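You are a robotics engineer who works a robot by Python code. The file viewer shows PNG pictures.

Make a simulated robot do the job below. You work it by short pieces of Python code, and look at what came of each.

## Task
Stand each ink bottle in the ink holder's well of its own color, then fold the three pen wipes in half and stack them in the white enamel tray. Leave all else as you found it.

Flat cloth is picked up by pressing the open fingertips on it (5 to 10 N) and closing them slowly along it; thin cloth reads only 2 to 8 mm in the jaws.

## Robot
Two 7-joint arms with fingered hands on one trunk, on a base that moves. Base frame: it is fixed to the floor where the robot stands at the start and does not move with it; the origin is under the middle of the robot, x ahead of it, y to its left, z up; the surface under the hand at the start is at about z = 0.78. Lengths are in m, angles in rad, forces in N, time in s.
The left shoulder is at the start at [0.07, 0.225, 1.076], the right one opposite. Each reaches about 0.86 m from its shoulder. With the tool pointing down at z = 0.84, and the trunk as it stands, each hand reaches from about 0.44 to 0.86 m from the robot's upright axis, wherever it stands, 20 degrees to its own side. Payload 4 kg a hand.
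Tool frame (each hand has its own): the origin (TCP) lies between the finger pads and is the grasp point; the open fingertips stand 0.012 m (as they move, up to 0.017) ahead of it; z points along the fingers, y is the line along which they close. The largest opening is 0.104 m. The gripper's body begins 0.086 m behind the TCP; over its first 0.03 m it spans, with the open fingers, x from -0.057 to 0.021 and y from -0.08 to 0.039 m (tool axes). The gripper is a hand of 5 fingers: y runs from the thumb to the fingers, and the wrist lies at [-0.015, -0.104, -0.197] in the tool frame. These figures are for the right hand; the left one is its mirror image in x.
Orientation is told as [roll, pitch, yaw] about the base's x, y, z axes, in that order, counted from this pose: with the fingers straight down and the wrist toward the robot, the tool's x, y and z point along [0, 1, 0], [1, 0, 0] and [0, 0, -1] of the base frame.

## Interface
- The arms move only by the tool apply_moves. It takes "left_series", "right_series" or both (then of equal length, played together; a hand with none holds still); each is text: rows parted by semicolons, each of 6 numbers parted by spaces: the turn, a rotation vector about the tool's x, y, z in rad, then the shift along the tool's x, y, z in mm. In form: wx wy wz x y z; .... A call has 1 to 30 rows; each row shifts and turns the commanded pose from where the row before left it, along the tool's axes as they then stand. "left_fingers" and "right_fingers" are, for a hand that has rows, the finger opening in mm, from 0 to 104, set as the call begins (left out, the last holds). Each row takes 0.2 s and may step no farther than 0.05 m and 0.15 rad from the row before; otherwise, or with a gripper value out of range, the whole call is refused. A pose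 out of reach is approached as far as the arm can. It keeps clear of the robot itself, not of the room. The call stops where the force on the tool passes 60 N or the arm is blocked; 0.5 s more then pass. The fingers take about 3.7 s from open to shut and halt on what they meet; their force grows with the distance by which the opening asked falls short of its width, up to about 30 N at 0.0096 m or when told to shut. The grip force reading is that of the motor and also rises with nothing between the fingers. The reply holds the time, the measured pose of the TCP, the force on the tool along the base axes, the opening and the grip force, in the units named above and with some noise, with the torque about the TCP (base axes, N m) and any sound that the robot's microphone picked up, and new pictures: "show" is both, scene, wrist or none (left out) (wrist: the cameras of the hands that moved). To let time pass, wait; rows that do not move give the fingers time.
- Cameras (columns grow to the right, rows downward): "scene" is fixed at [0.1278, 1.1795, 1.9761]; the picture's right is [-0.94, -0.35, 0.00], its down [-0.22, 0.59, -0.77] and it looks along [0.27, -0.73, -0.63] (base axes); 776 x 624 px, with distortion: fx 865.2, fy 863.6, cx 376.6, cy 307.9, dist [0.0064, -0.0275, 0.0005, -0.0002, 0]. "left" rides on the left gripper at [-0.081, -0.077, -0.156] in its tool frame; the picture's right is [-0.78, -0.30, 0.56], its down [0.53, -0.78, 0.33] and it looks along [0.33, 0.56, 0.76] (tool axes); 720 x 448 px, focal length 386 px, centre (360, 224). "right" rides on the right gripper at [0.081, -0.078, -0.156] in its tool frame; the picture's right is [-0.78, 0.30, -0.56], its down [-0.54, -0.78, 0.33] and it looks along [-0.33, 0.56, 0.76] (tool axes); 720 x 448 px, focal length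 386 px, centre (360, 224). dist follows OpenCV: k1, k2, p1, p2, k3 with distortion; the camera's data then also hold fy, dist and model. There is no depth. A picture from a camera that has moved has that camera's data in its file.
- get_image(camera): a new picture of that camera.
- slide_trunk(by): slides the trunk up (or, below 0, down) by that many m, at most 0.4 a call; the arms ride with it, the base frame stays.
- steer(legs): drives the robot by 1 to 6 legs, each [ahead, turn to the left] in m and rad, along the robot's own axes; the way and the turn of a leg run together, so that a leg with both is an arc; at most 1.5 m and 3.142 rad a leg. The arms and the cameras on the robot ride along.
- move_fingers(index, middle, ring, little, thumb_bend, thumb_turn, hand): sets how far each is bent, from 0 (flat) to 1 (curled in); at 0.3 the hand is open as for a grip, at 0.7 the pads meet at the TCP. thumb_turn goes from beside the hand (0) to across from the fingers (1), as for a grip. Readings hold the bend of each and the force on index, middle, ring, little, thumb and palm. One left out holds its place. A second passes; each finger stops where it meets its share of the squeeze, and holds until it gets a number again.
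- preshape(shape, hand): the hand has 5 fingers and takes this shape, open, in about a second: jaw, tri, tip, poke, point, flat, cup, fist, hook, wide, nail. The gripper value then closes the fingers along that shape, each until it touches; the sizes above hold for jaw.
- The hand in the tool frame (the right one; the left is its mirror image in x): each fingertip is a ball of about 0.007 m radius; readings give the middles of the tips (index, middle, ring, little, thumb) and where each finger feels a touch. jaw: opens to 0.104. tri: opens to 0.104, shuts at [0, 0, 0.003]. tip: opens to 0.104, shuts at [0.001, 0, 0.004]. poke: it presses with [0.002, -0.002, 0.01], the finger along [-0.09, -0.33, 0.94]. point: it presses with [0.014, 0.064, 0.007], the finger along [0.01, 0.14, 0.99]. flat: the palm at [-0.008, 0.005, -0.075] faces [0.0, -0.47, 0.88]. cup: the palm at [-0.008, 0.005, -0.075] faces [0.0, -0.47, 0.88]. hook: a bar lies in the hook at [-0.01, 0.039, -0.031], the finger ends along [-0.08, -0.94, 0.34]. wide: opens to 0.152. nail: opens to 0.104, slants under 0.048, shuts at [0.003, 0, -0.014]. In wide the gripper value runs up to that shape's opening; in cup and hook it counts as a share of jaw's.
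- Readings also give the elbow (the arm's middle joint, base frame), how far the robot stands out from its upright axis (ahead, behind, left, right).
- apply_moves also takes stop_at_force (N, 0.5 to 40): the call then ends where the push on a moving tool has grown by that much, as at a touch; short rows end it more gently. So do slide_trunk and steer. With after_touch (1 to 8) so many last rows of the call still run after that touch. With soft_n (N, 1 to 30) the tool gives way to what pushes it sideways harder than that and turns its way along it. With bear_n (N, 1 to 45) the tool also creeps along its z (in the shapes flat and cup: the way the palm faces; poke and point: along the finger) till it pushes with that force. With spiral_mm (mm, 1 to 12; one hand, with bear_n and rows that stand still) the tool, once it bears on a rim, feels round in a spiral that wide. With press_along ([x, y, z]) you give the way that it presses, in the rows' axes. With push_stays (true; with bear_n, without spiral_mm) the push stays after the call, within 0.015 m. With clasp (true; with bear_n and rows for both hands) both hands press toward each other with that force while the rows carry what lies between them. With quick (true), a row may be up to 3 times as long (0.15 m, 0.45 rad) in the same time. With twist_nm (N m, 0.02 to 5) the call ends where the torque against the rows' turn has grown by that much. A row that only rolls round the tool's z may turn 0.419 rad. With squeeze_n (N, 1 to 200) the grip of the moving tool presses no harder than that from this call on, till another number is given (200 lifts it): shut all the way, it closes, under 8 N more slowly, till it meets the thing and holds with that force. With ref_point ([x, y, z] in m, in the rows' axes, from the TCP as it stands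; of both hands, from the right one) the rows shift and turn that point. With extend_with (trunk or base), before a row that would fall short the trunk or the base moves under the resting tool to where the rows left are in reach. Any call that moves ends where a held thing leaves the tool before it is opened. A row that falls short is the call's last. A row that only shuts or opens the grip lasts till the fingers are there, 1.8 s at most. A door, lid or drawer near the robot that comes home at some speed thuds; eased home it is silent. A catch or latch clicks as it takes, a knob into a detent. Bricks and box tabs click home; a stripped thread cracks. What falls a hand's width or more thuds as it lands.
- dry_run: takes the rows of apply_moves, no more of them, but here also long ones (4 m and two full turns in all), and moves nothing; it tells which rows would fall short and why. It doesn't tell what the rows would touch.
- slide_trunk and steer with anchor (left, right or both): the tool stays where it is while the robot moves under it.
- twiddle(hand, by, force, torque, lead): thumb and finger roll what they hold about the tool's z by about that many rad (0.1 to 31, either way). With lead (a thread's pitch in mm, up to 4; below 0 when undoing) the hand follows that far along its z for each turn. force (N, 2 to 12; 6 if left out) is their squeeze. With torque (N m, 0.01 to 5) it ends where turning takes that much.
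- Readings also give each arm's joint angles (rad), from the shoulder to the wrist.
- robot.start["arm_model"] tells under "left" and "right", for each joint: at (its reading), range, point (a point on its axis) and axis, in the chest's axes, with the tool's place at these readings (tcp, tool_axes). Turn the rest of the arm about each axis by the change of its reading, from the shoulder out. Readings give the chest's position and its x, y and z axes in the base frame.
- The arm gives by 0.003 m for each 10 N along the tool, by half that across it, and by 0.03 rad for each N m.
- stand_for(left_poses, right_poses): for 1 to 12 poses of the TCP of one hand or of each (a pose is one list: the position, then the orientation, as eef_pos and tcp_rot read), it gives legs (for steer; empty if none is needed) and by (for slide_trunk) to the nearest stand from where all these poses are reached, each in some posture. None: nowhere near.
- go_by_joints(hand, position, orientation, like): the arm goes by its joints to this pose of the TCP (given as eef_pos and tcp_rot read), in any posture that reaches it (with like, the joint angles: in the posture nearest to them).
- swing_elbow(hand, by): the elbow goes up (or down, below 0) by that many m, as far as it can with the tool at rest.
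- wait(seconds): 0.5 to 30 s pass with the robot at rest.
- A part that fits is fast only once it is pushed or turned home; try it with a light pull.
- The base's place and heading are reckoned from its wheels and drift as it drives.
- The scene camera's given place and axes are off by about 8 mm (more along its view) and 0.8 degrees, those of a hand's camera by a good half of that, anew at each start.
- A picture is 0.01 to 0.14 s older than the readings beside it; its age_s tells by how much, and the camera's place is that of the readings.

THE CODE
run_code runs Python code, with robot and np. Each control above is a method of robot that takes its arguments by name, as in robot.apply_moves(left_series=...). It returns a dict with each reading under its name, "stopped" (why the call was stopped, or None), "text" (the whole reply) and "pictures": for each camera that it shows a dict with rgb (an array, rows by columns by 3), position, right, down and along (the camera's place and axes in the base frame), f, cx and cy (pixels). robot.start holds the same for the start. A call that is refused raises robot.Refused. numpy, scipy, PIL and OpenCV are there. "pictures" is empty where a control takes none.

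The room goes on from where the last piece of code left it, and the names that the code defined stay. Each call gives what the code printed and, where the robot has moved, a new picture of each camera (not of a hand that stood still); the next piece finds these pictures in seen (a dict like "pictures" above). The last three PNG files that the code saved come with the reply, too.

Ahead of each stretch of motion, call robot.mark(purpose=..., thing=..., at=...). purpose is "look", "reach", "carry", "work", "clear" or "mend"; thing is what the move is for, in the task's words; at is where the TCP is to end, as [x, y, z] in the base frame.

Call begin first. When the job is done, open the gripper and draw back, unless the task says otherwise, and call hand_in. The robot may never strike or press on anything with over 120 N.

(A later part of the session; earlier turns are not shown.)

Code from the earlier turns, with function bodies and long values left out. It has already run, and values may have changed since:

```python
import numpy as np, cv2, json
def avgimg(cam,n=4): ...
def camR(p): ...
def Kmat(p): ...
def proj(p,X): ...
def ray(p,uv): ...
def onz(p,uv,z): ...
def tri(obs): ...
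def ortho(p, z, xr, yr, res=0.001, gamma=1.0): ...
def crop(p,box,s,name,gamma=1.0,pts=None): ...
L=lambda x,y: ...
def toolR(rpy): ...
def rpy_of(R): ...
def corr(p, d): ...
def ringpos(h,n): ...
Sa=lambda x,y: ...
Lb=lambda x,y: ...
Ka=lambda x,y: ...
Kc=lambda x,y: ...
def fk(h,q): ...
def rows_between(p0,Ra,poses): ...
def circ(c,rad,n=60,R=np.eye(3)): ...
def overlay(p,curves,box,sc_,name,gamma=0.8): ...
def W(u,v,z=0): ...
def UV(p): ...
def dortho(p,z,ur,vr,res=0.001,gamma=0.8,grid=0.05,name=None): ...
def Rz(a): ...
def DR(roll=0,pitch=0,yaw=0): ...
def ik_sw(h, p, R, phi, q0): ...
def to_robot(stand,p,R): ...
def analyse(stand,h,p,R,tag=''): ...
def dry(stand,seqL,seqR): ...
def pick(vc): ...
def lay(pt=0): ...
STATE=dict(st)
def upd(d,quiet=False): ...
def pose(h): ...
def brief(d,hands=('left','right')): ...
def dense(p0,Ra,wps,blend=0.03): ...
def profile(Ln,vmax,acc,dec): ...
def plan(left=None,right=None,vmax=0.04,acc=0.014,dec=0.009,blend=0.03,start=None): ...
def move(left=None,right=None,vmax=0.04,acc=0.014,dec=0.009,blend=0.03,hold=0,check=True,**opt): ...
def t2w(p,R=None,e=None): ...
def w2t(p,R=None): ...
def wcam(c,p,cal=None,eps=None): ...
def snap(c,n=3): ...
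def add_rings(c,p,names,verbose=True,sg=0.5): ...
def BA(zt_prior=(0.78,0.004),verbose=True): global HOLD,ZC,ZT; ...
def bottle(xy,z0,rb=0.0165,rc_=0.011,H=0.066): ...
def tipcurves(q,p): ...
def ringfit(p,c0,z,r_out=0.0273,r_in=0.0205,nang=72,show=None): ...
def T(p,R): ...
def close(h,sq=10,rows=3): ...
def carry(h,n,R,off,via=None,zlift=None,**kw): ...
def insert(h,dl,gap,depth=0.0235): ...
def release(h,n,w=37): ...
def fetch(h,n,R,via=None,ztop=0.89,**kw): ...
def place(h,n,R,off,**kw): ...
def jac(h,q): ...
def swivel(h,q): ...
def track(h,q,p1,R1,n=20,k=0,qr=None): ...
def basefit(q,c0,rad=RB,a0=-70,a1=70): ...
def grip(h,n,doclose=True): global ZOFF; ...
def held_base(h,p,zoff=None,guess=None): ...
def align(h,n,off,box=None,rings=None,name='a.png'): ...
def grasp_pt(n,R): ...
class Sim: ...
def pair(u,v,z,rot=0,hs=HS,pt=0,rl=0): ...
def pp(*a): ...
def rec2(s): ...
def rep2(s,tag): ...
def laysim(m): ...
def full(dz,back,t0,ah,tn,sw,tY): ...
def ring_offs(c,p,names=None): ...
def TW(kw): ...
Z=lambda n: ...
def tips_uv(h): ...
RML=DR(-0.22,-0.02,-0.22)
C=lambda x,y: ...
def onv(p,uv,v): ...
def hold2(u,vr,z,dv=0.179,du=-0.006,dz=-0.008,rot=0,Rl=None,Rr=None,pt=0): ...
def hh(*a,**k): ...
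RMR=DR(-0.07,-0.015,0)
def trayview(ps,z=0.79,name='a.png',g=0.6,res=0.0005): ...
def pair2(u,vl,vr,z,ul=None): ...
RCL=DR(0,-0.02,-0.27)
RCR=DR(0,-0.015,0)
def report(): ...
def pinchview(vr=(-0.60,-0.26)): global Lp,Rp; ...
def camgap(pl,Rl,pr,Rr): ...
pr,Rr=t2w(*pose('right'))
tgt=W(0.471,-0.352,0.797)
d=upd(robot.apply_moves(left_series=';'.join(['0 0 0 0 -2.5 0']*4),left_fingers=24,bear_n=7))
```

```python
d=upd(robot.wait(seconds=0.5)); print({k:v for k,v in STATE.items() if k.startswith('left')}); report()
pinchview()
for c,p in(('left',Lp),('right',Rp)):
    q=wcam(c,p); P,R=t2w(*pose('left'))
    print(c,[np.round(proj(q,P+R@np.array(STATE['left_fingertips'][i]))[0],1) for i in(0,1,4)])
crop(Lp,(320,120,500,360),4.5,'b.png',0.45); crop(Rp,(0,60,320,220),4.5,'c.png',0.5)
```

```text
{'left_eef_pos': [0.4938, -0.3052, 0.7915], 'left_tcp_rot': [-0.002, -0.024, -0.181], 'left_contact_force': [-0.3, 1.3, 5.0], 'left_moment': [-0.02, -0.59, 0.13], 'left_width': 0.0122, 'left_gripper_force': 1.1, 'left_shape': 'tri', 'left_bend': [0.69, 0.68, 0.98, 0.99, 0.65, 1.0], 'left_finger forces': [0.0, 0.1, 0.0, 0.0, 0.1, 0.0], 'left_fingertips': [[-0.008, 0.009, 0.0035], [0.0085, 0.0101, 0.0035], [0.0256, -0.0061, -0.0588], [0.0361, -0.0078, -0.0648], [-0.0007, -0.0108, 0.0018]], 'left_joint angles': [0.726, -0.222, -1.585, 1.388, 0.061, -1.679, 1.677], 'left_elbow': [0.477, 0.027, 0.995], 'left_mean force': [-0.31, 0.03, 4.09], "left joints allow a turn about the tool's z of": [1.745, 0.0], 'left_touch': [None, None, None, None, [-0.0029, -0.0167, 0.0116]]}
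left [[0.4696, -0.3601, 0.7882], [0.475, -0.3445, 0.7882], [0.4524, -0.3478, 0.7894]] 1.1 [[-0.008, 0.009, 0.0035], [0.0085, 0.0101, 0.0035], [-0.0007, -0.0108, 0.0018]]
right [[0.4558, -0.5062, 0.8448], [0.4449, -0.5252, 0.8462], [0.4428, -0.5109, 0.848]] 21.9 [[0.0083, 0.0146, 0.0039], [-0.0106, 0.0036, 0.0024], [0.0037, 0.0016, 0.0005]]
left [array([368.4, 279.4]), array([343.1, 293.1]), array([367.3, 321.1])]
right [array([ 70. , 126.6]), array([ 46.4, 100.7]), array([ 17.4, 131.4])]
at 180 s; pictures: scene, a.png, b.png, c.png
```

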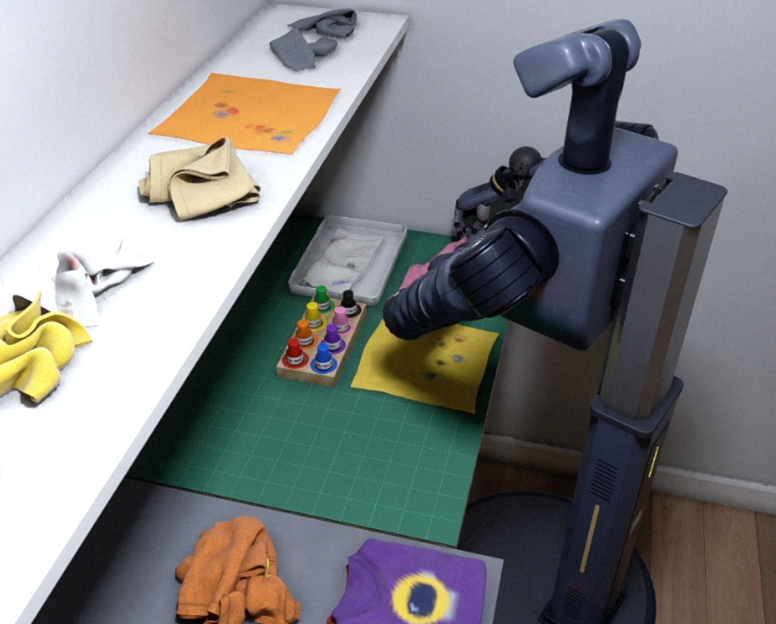

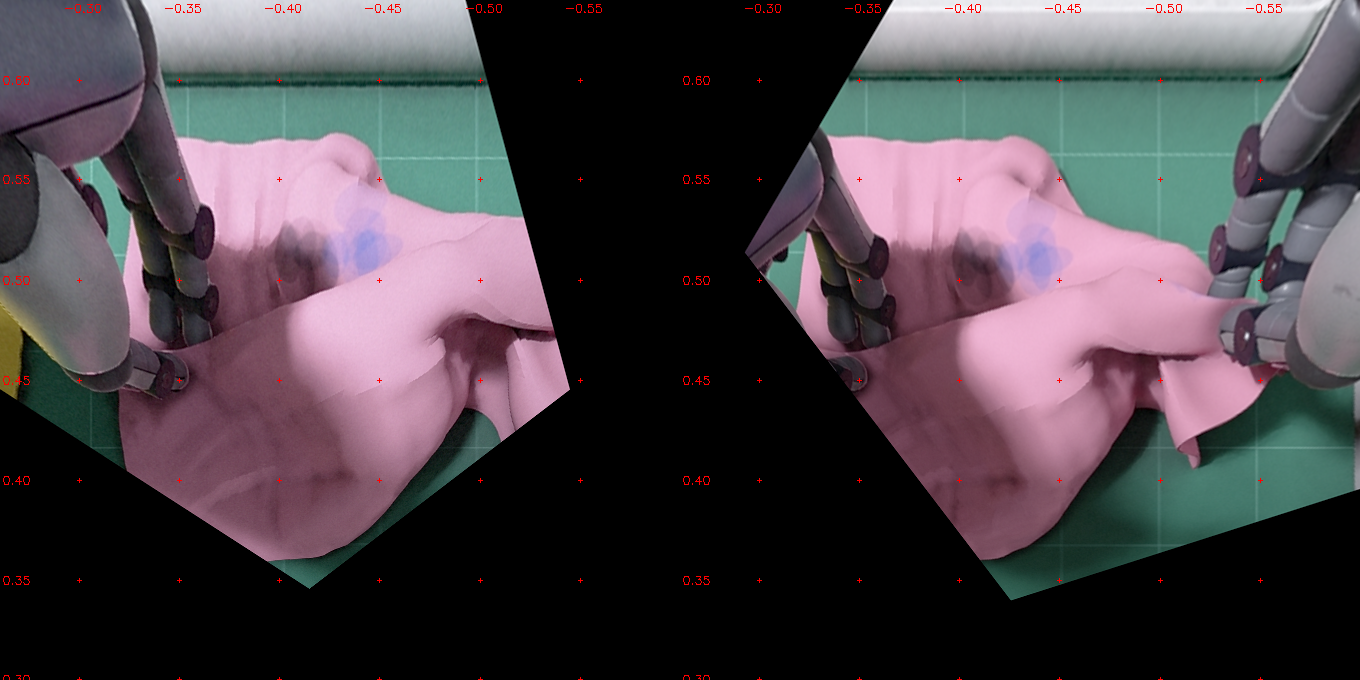

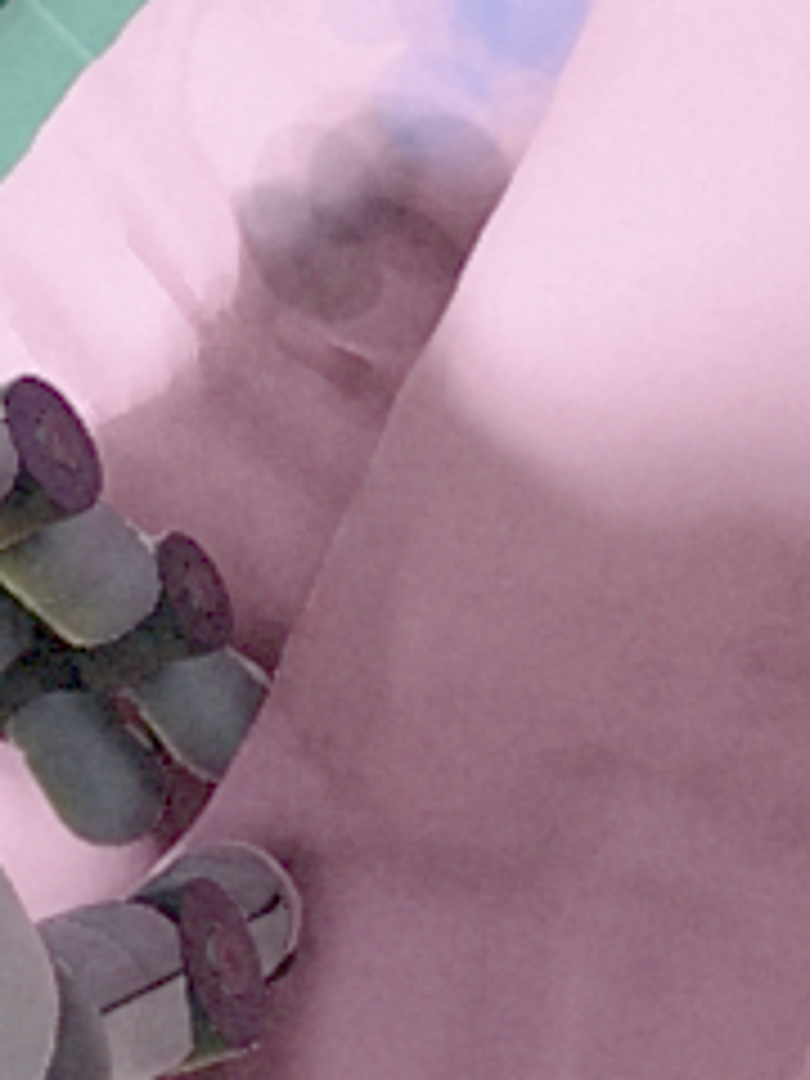

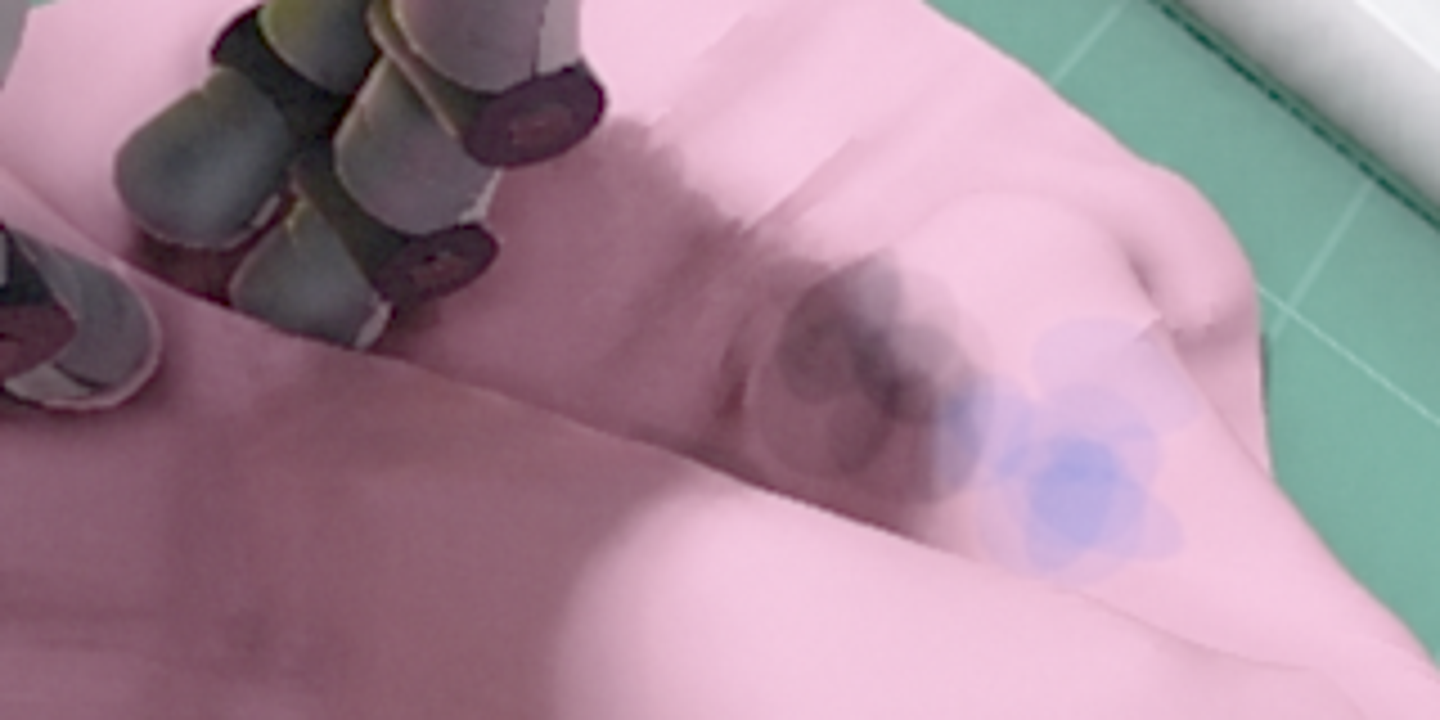

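```python
d=upd(robot.apply_moves(left_series=Z(5),left_fingers=0,bear_n=4.5,squeeze_n=16)); brief(d,['left'])
pinchview(); report(); print(STATE['left_touch'],STATE['left_bend'])
crop(Lp,(290,220,430,380),6,'b.png',0.45); crop(Rp,(0,60,160,200),6,'c.png',0.5)
```

```text
t 181.9 stopped None base [0.1694, -0.0222, -0.292] chest [0.1701, -0.0182, 1.2322]
left pos [0.4935, -0.3057, 0.7914] uv [ 0.4651 -0.3474] rot [-0.004, -0.026, -0.181] F [-1.5, 0.3, 5.0] w 0.0049 ff [0.0, 0.0, 0.0, 0.0, 0.0, 0.0] elbow(uv) [ 0.4775 -0.0145  0.994 ] q [0.724, -0.223, -1.585, 1.388, 0.061, -1.677, 1.679]
  >> left joints allow a turn about the tool's z of: [1.745, 0.0]
left [[0.4688, -0.3596, 0.7876], [0.4693, -0.3414, 0.7896], [0.4578, -0.351, 0.7915]] 15.9 [[-0.0072, 0.0083, 0.004], [0.0105, 0.004, 0.0019], [-0.0018, -0.0045, -0.0002]]
right [[0.4556, -0.5062, 0.8447], [0.4447, -0.5252, 0.8461], [0.4426, -0.5109, 0.8479]] 22.0 [[0.0083, 0.0146, 0.0039], [-0.0106, 0.0036, 0.0024], [0.0037, 0.0016, 0.0005]]
[None, None, None, None, [-0.0029, -0.0167, 0.0116]] [0.7, 0.71, 1.0, 1.0, 0.68, 1.0]
at 182 s; pictures: scene, left, a.png, b.png, c.png
```

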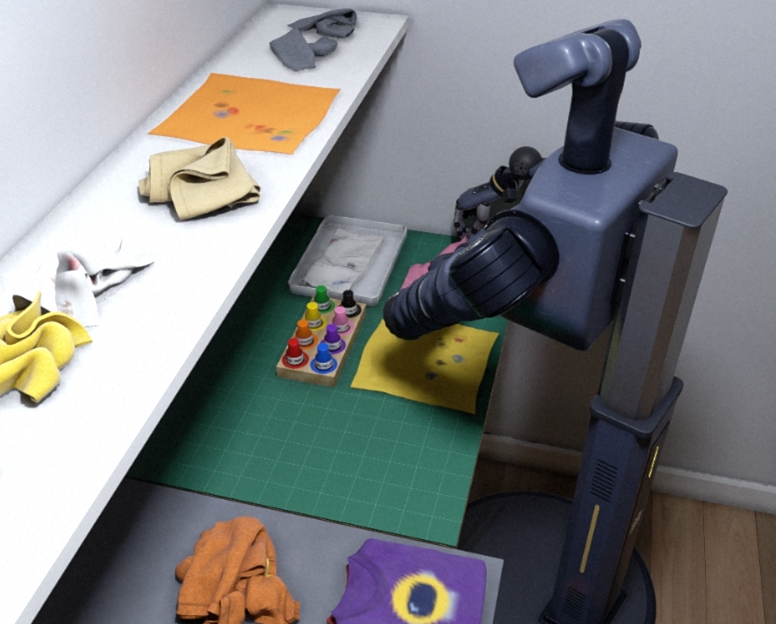

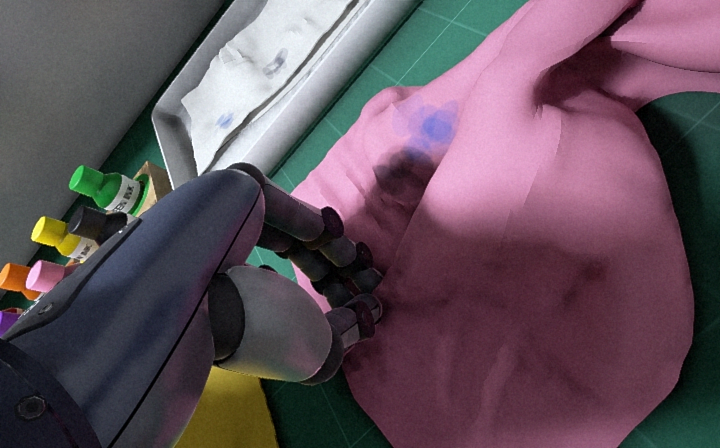

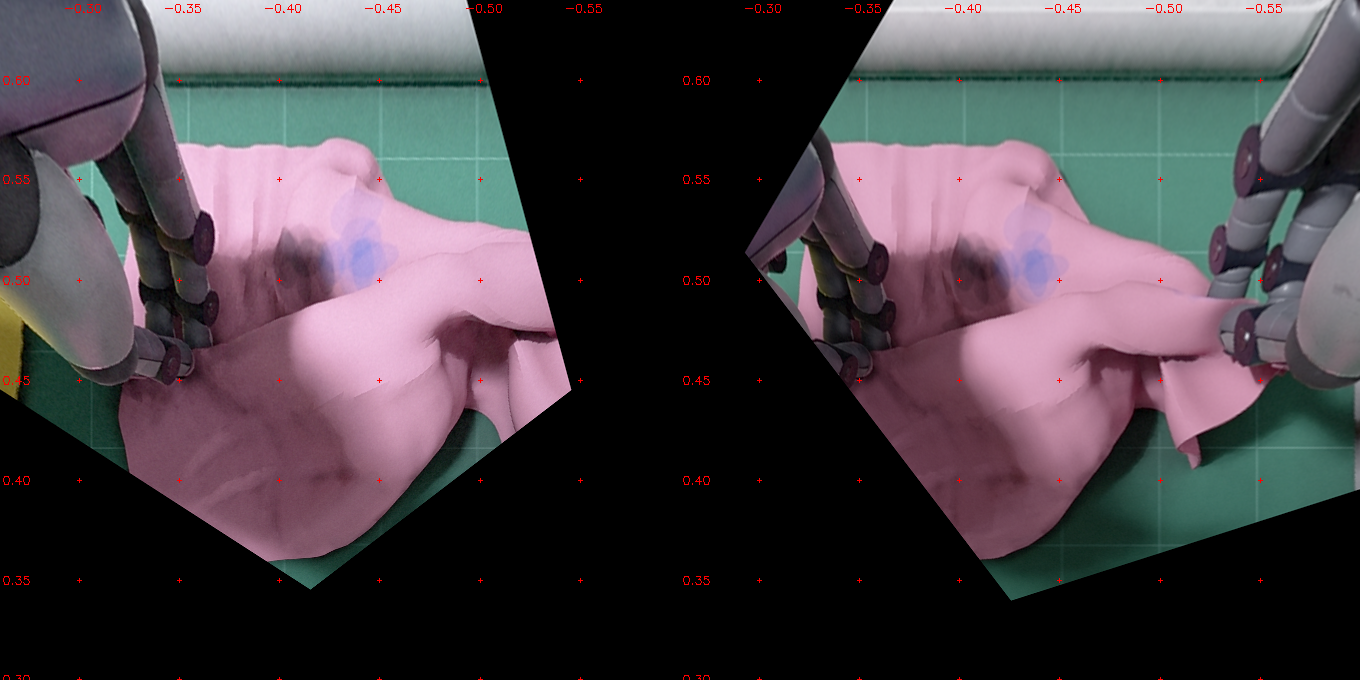

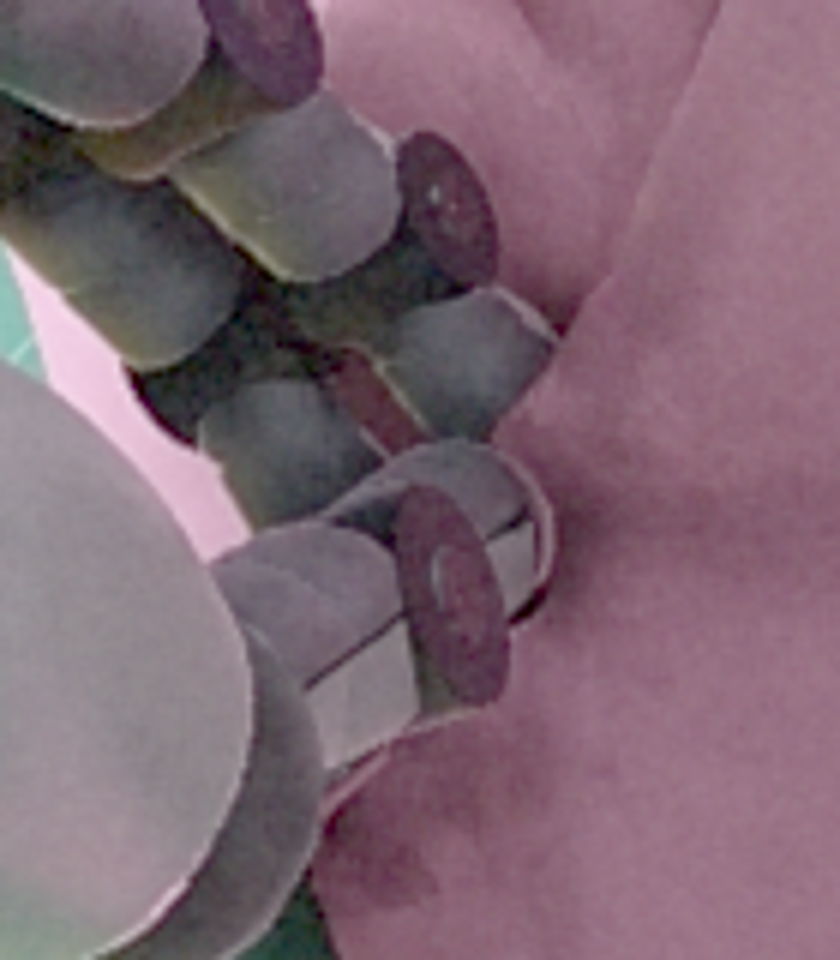

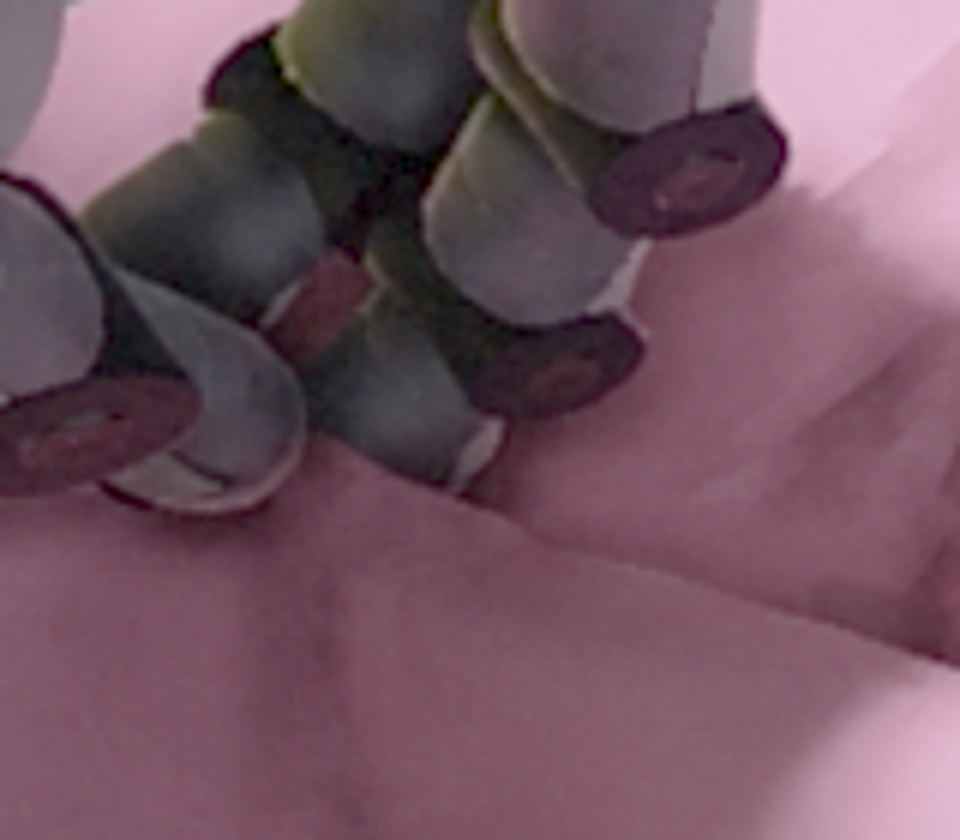

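```python
robot.mark(purpose='carry',thing='pink pen wipe',at=list(map(float,T(W(0.458,-0.338,0.82),RCL)[0])))
d=move(left=[T(W(0.464,-0.346,0.803),RCL),T(W(0.460,-0.340,0.818),RCL)],vmax=0.006,acc=0.004,dec=0.004)
pinchview(); report(); print(STATE['left_touch'],STATE['left_bend'])
crop(Lp,(240,150,520,448),3.2,'b.png',0.5); crop(Rp,(0,0,300,260),3.5,'c.png',0.55)
```

```text
t 183.4 stopped None base [0.1694, -0.0222, -0.292] chest [0.1704, -0.0186, 1.2322]
left pos [0.4896, -0.2949, 0.8145] uv [ 0.4621 -0.3363] rot [-0.002, -0.014, -0.18] F [-1.8, 0.5, -1.3] w 0.002 ff [0.0, 0.0, 0.1, 0.0, 0.0, 0.0] elbow(uv) [ 0.4851 -0.0082  0.995 ] q [0.737, -0.195, -1.557, 1.492, 0.075, -1.758, 1.656]
  >> left joints allow a turn about the tool's z of: [2.967, 0.0]
left [[0.4649, -0.35, 0.8109], [0.4648, -0.3313, 0.8127], [0.4538, -0.34, 0.813]] 15.3 [[-0.0089, 0.0078, 0.0037], [0.0091, 0.0028, 0.0018], [-0.0022, -0.0055, 0.0014]]
right [[0.4559, -0.5065, 0.8446], [0.445, -0.5255, 0.846], [0.4429, -0.5112, 0.8478]] 21.4 [[0.0083, 0.0146, 0.0039], [-0.0106, 0.0036, 0.0024], [0.0037, 0.0016, 0.0005]]
[None, None, None, None, [-0.0029, -0.0167, 0.0116]] [0.7, 0.72, 1.0, 1.0, 0.69, 1.0]
at 183 s; pictures: scene, left, a.png, b.png, c.png
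```

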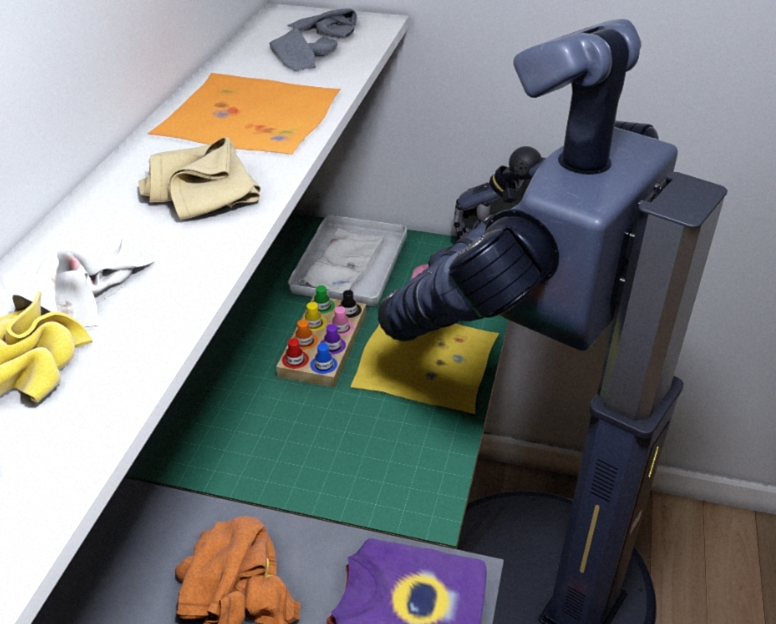

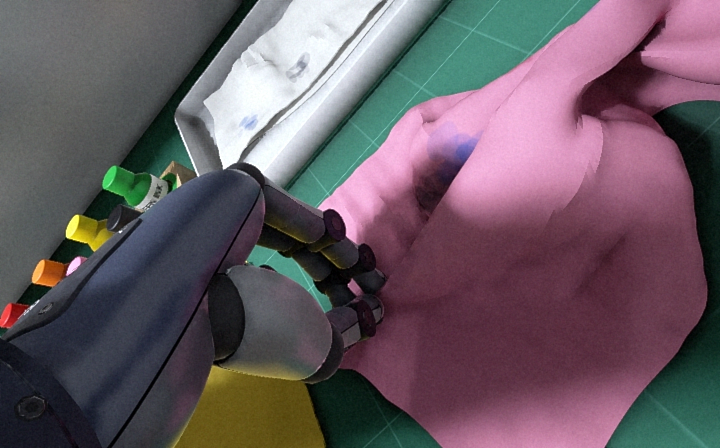

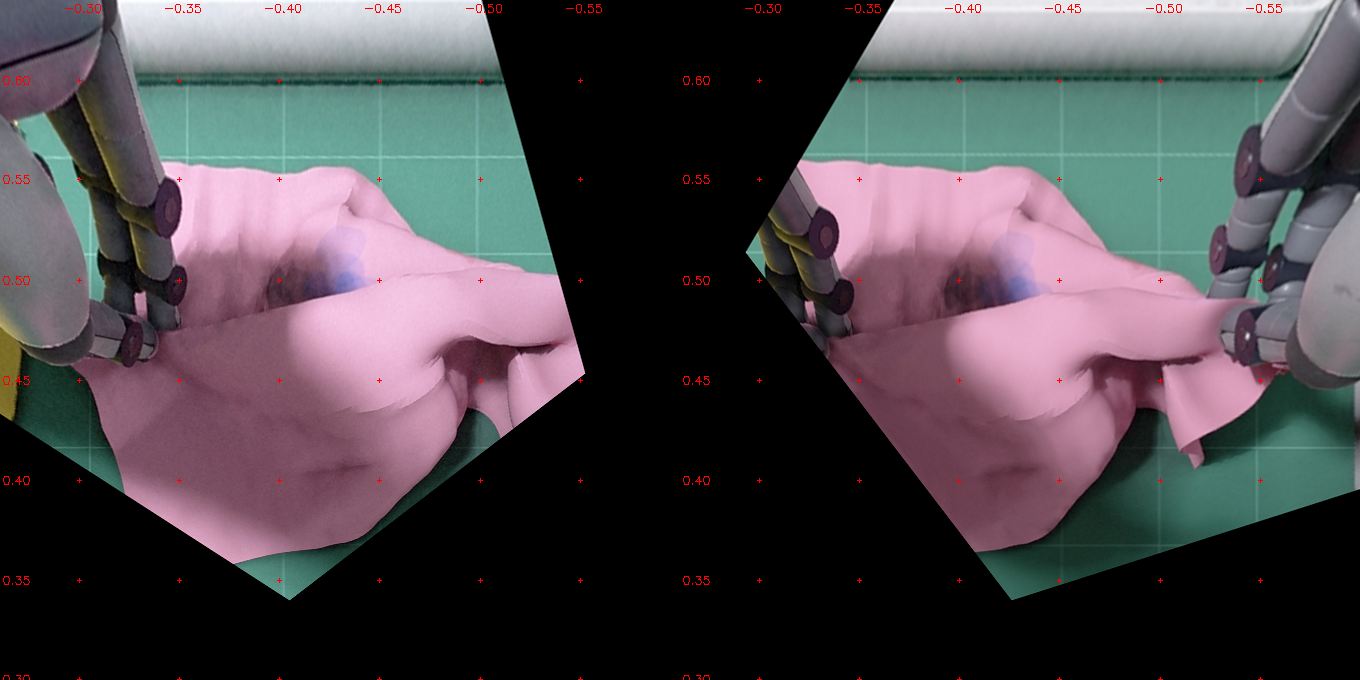

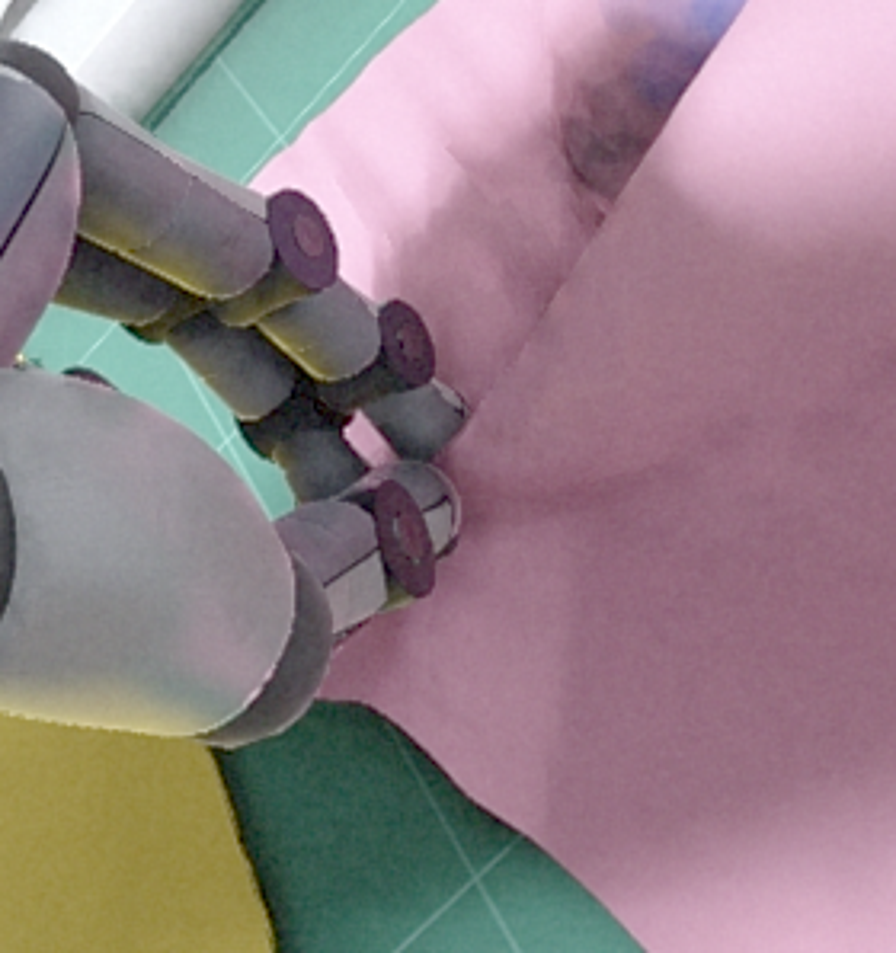

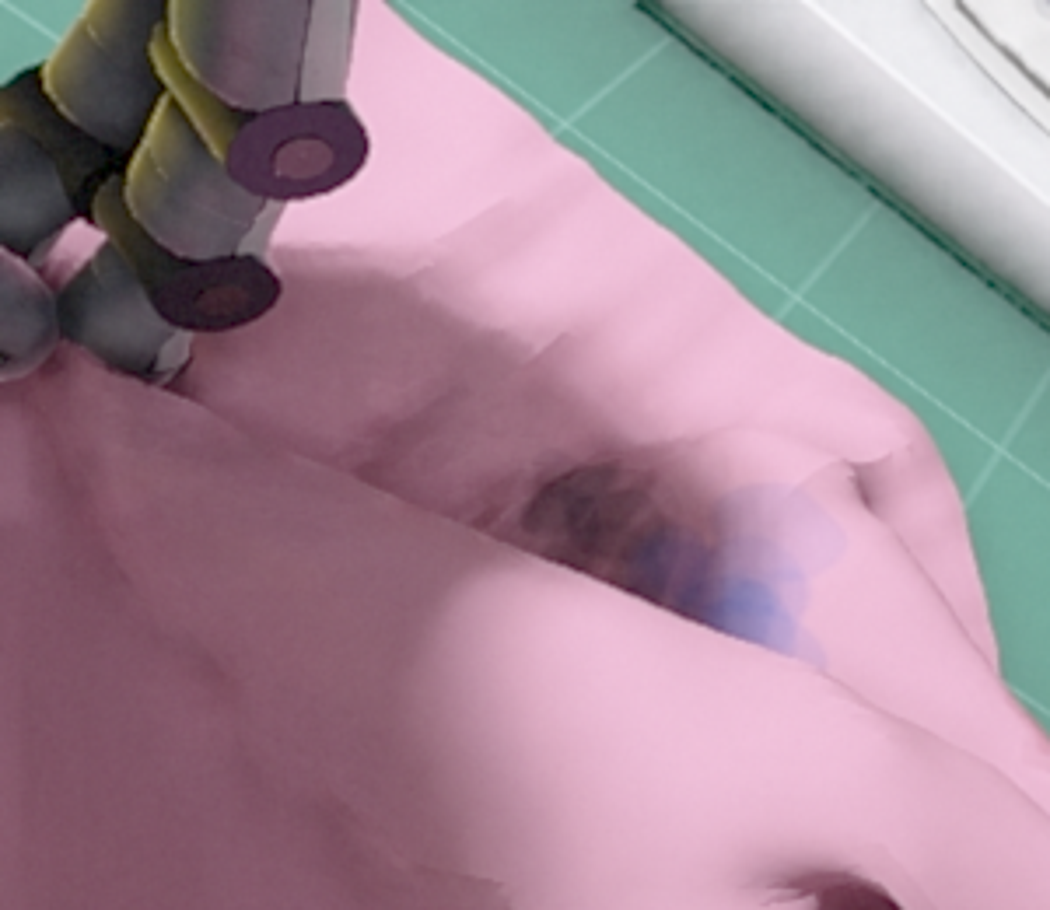

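```python
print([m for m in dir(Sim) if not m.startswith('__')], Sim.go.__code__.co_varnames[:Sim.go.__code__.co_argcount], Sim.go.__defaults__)
RL1=DR(-0.10,-0.02,-0.25)
way=dict(left=[(W(0.460,-0.338,0.855),RL1),(W(0.470,-0.337,0.895),DR(-0.18,-0.02,-0.23)),(W(0.490,-0.335,0.916),RML)],
         right=[(W(0.450,-0.513,0.866),RCR),(W(0.468,-0.511,0.903),DR(-0.03,-0.015,0)),(W(0.492,-0.509,0.924),DR(-0.05,-0.015,0))])
s=Sim(); r=s.go(**way)
lay=hh((0.53,-0.507,0.924),(0.585,-0.514,0.910),(0.635,-0.515,0.900),(0.695,-0.515,0.873),(0.735,-0.515,0.838),(0.766,-0.515,0.811),Rr=RMR,dv=0.175)
r=s.go(**lay)
kw=plan(**TW(way),vmax=0.012,acc=0.005,dec=0.005); print(robot.dry_run(**kw)['text'])
```

```text
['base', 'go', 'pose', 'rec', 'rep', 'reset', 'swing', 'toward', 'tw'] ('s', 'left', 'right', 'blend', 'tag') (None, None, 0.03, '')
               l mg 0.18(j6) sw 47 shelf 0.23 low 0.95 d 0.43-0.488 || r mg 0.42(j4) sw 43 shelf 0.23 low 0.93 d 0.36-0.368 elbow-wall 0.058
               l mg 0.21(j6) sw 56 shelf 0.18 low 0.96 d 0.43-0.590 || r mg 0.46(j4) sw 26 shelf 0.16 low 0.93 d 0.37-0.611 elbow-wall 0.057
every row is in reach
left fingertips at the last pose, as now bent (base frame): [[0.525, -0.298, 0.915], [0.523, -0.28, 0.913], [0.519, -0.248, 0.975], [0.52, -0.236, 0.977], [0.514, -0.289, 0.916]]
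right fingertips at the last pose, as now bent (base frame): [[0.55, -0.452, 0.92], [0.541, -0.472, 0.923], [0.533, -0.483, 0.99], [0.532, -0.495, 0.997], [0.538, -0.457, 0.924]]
at 183 s; pictures: scene
```

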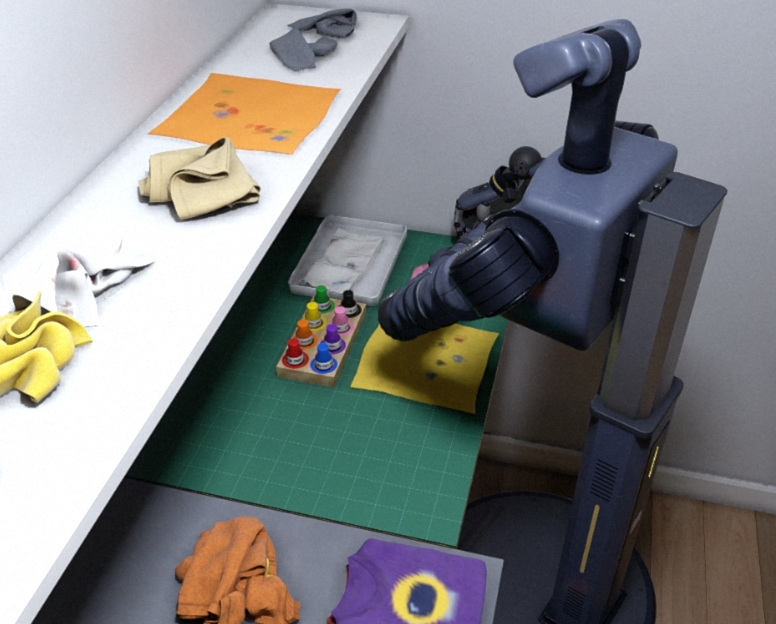

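```python
robot.mark(purpose='work',thing='pink pen wipe',at=list(map(float,T(W(0.492,-0.509,0.924),RCR)[0])))
way=dict(left=[(W(0.459,-0.338,0.848),RL1),(W(0.460,-0.338,0.877),DR(-0.14,-0.02,-0.24))],
         right=[(W(0.447,-0.513,0.858),RCR),(W(0.455,-0.512,0.877),DR(-0.02,-0.015,0))])
d=move(**TW(way),vmax=0.009,acc=0.004,dec=0.005)
Lp=snap('left',2); Rp=snap('right',2); report()
crop(Lp,(200,0,720,448),2.2,'b.png',0.6); crop(Rp,(0,0,520,448),2.2,'c.png',0.65)
```

```text
t 185.9 stopped None base [0.1694, -0.0222, -0.292] chest [0.1705, -0.0185, 1.2324]
left pos [0.4894, -0.2936, 0.8774] uv [ 0.462 -0.335] rot [-0.136, -0.017, -0.152] F [-2.3, 0.8, -2.6] w 0.002 ff [0.0, 0.0, 0.0, 0.0, 0.0, 0.0] elbow(uv) [ 0.5139 -0.0007  1.013 ] q [0.826, -0.141, -1.518, 1.702, 0.147, -1.829, 1.752]
right pos [0.5008, -0.4674, 0.8775] uv [ 0.4583 -0.5091] rot [-0.019, -0.016, 0.087] F [0.7, -0.7, -0.2] w 0.0044 ff [0.0, 0.0, 0.1, 0.0, 0.0, 0.0] elbow(uv) [ 0.0602 -0.461   0.979 ] q [-0.119, 0.691, 0.145, 2.077, 0.84, -1.269, -0.157]
  >> left joints allow a turn about the tool's z of: [1.745, -0.349]
  >> right joints allow a turn about the tool's z of: [1.92, -3.316]
left [[0.465, -0.3489, 0.8751], [0.4644, -0.3302, 0.8744], [0.4537, -0.339, 0.8762]] 16.4 [[-0.0089, 0.0078, 0.0037], [0.0091, 0.0028, 0.0018], [-0.0022, -0.0055, 0.0014]]
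right [[0.4703, -0.504, 0.8737], [0.4592, -0.5228, 0.8754], [0.4572, -0.5085, 0.877]] 22.0 [[0.0083, 0.0146, 0.0039], [-0.0106, 0.0036, 0.0024], [0.0037, 0.0016, 0.0005]]
at 186 s; pictures: scene, right, left, b.png, c.png
```

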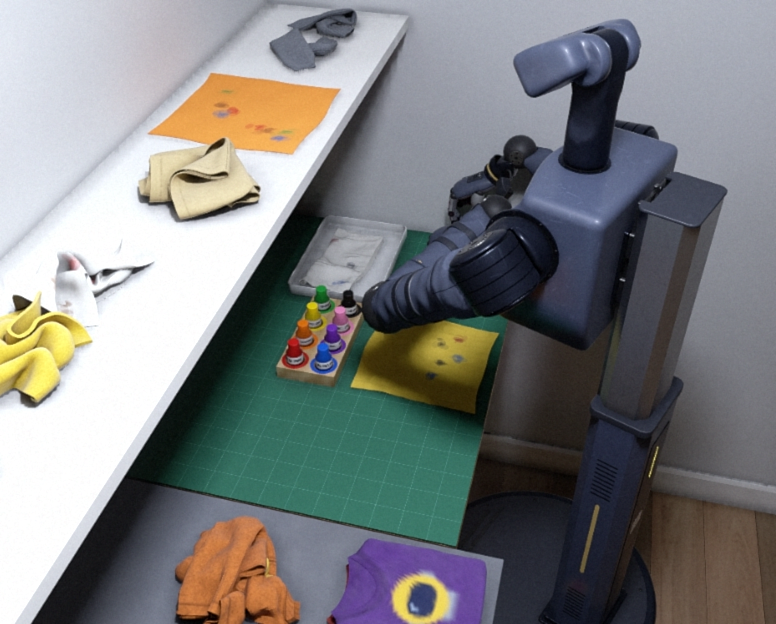

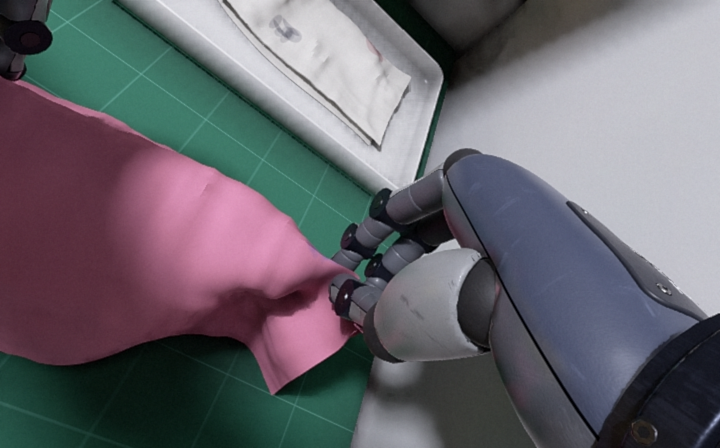

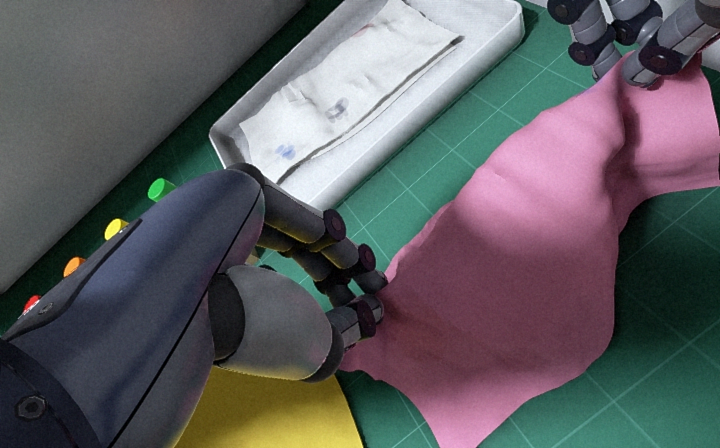

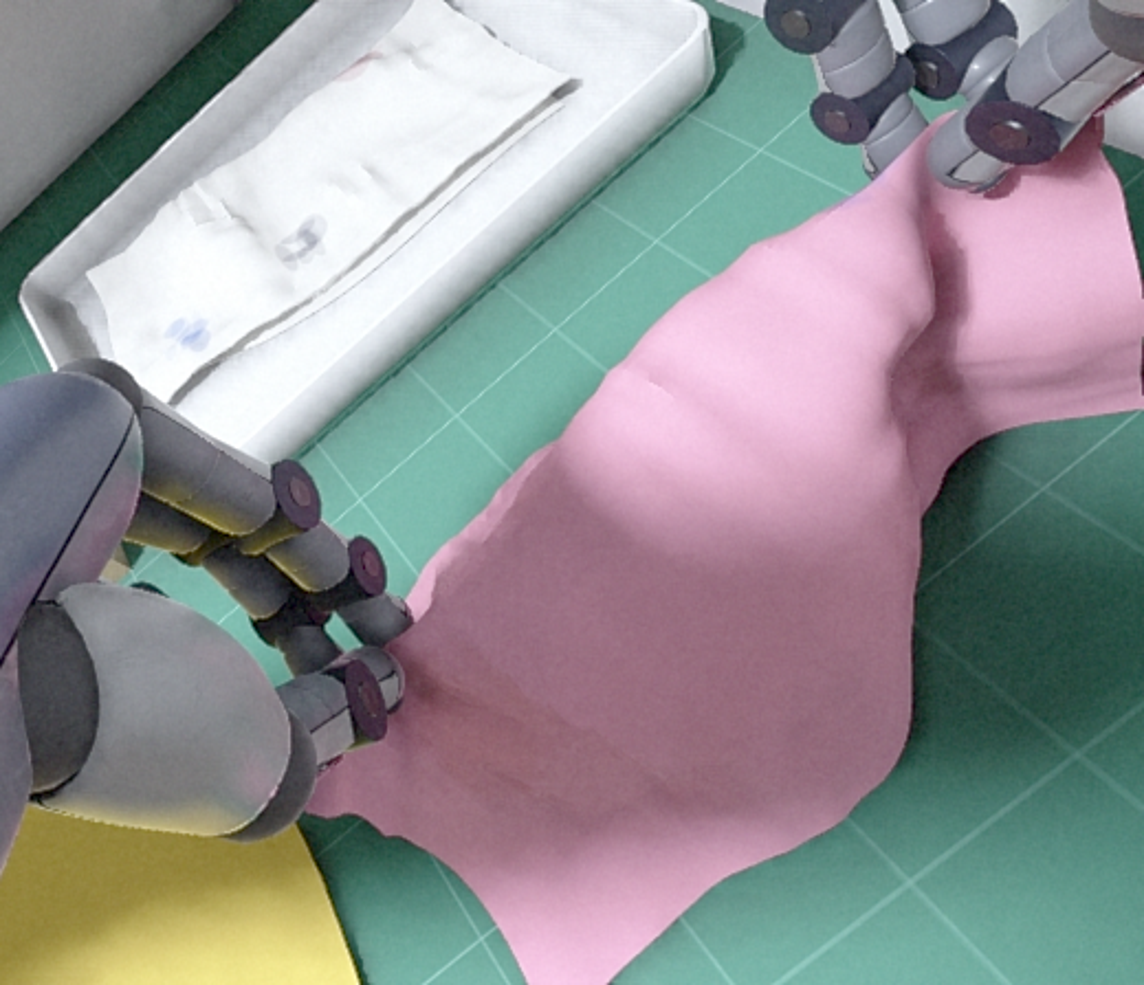

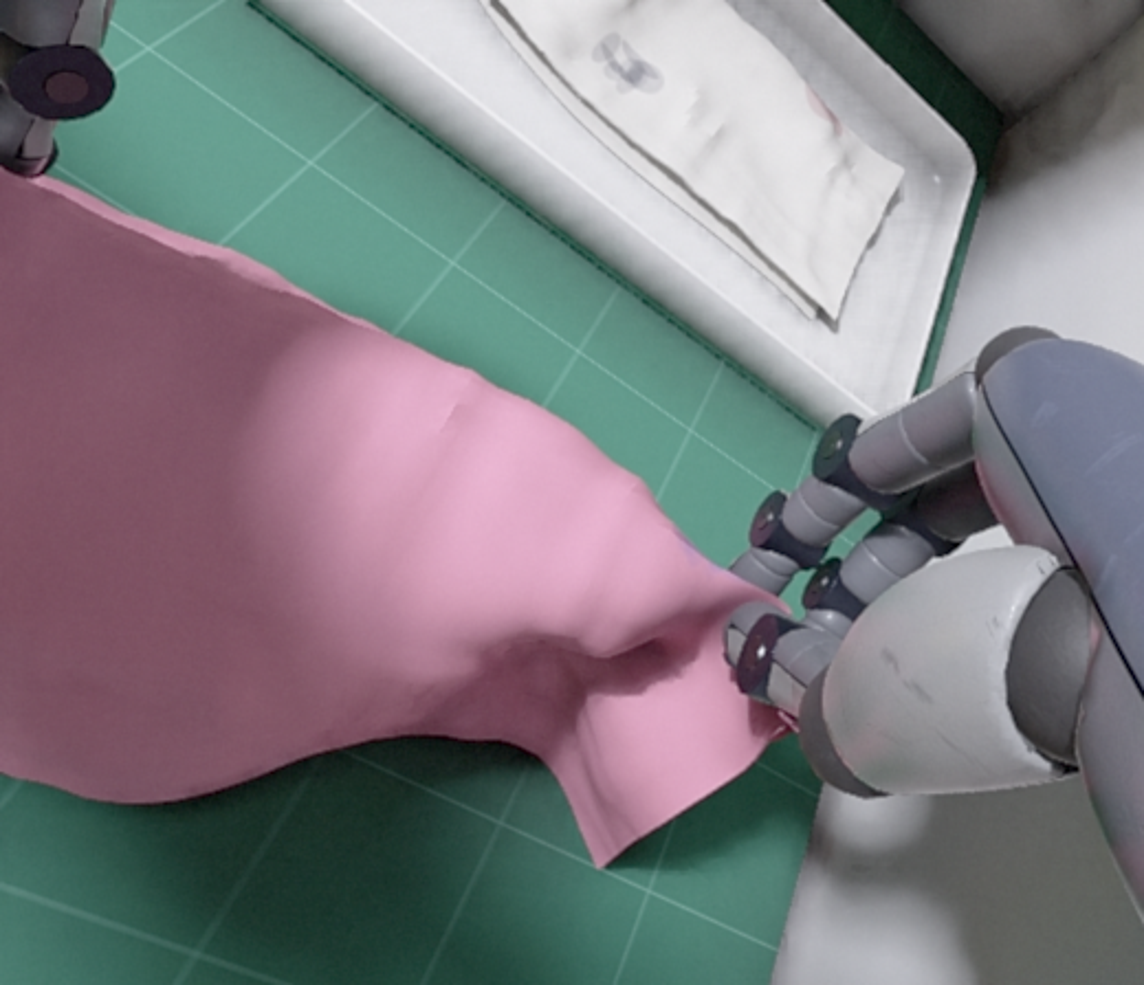

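```python
way=dict(left=[(W(0.470,-0.335,0.905),DR(-0.19,-0.02,-0.23)),(W(0.492,-0.334,0.924),RML)],
         right=[(W(0.470,-0.511,0.905),DR(-0.04,-0.015,0)),(W(0.494,-0.511,0.924),DR(-0.05,-0.015,0))])
d=move(**TW(way),vmax=0.010,acc=0.004,dec=0.005)
Lp=snap('left',2); Rp=snap('right',2); report()
crop(Lp,(200,0,720,448),2.2,'b.png',0.6); crop(Rp,(0,0,520,448),2.2,'c.png',0.65)
```

```text
t 188.2 stopped None base [0.1694, -0.0222, -0.292] chest [0.1703, -0.0186, 1.2314]
left pos [0.5213, -0.2869, 0.9239] uv [ 0.4944 -0.3311] rot [-0.215, -0.026, -0.136] F [-2.3, -0.9, -1.4] w 0.002 ff [0.0, 0.0, 0.0, 0.0, 0.1, 0.0] elbow(uv) [0.5648 0.008  1.064 ] q [1.033, -0.058, -1.532, 1.81, 0.344, -1.794, 1.888]
right pos [0.5384, -0.4627, 0.9238] uv [ 0.4962 -0.5077] rot [-0.047, -0.014, 0.089] F [0.1, -0.2, 0.8] w 0.0044 ff [0.1, 0.1, 0.1, 0.1, 0.1, 0.1] elbow(uv) [ 0.1103 -0.4854  0.985 ] q [0.101, 0.71, 0.04, 2.073, 0.815, -1.403, -0.068]
  >> left joints allow a turn about the tool's z of: [1.745, -1.222]
  >> right joints allow a turn about the tool's z of: [1.92, -3.316]
left [[0.4975, -0.3452, 0.9224], [0.4967, -0.3265, 0.9203], [0.4861, -0.3353, 0.9229]] 16.0 [[-0.0089, 0.0078, 0.0037], [0.0091, 0.0028, 0.0018], [-0.0022, -0.0055, 0.0014]]
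right [[0.5081, -0.5027, 0.9197], [0.4971, -0.5215, 0.922], [0.4951, -0.5071, 0.9231]] 22.1 [[0.0083, 0.0146, 0.0039], [-0.0106, 0.0036, 0.0024], [0.0037, 0.0016, 0.0005]]
at 189 s; pictures: scene, right, left, b.png, c.png
```

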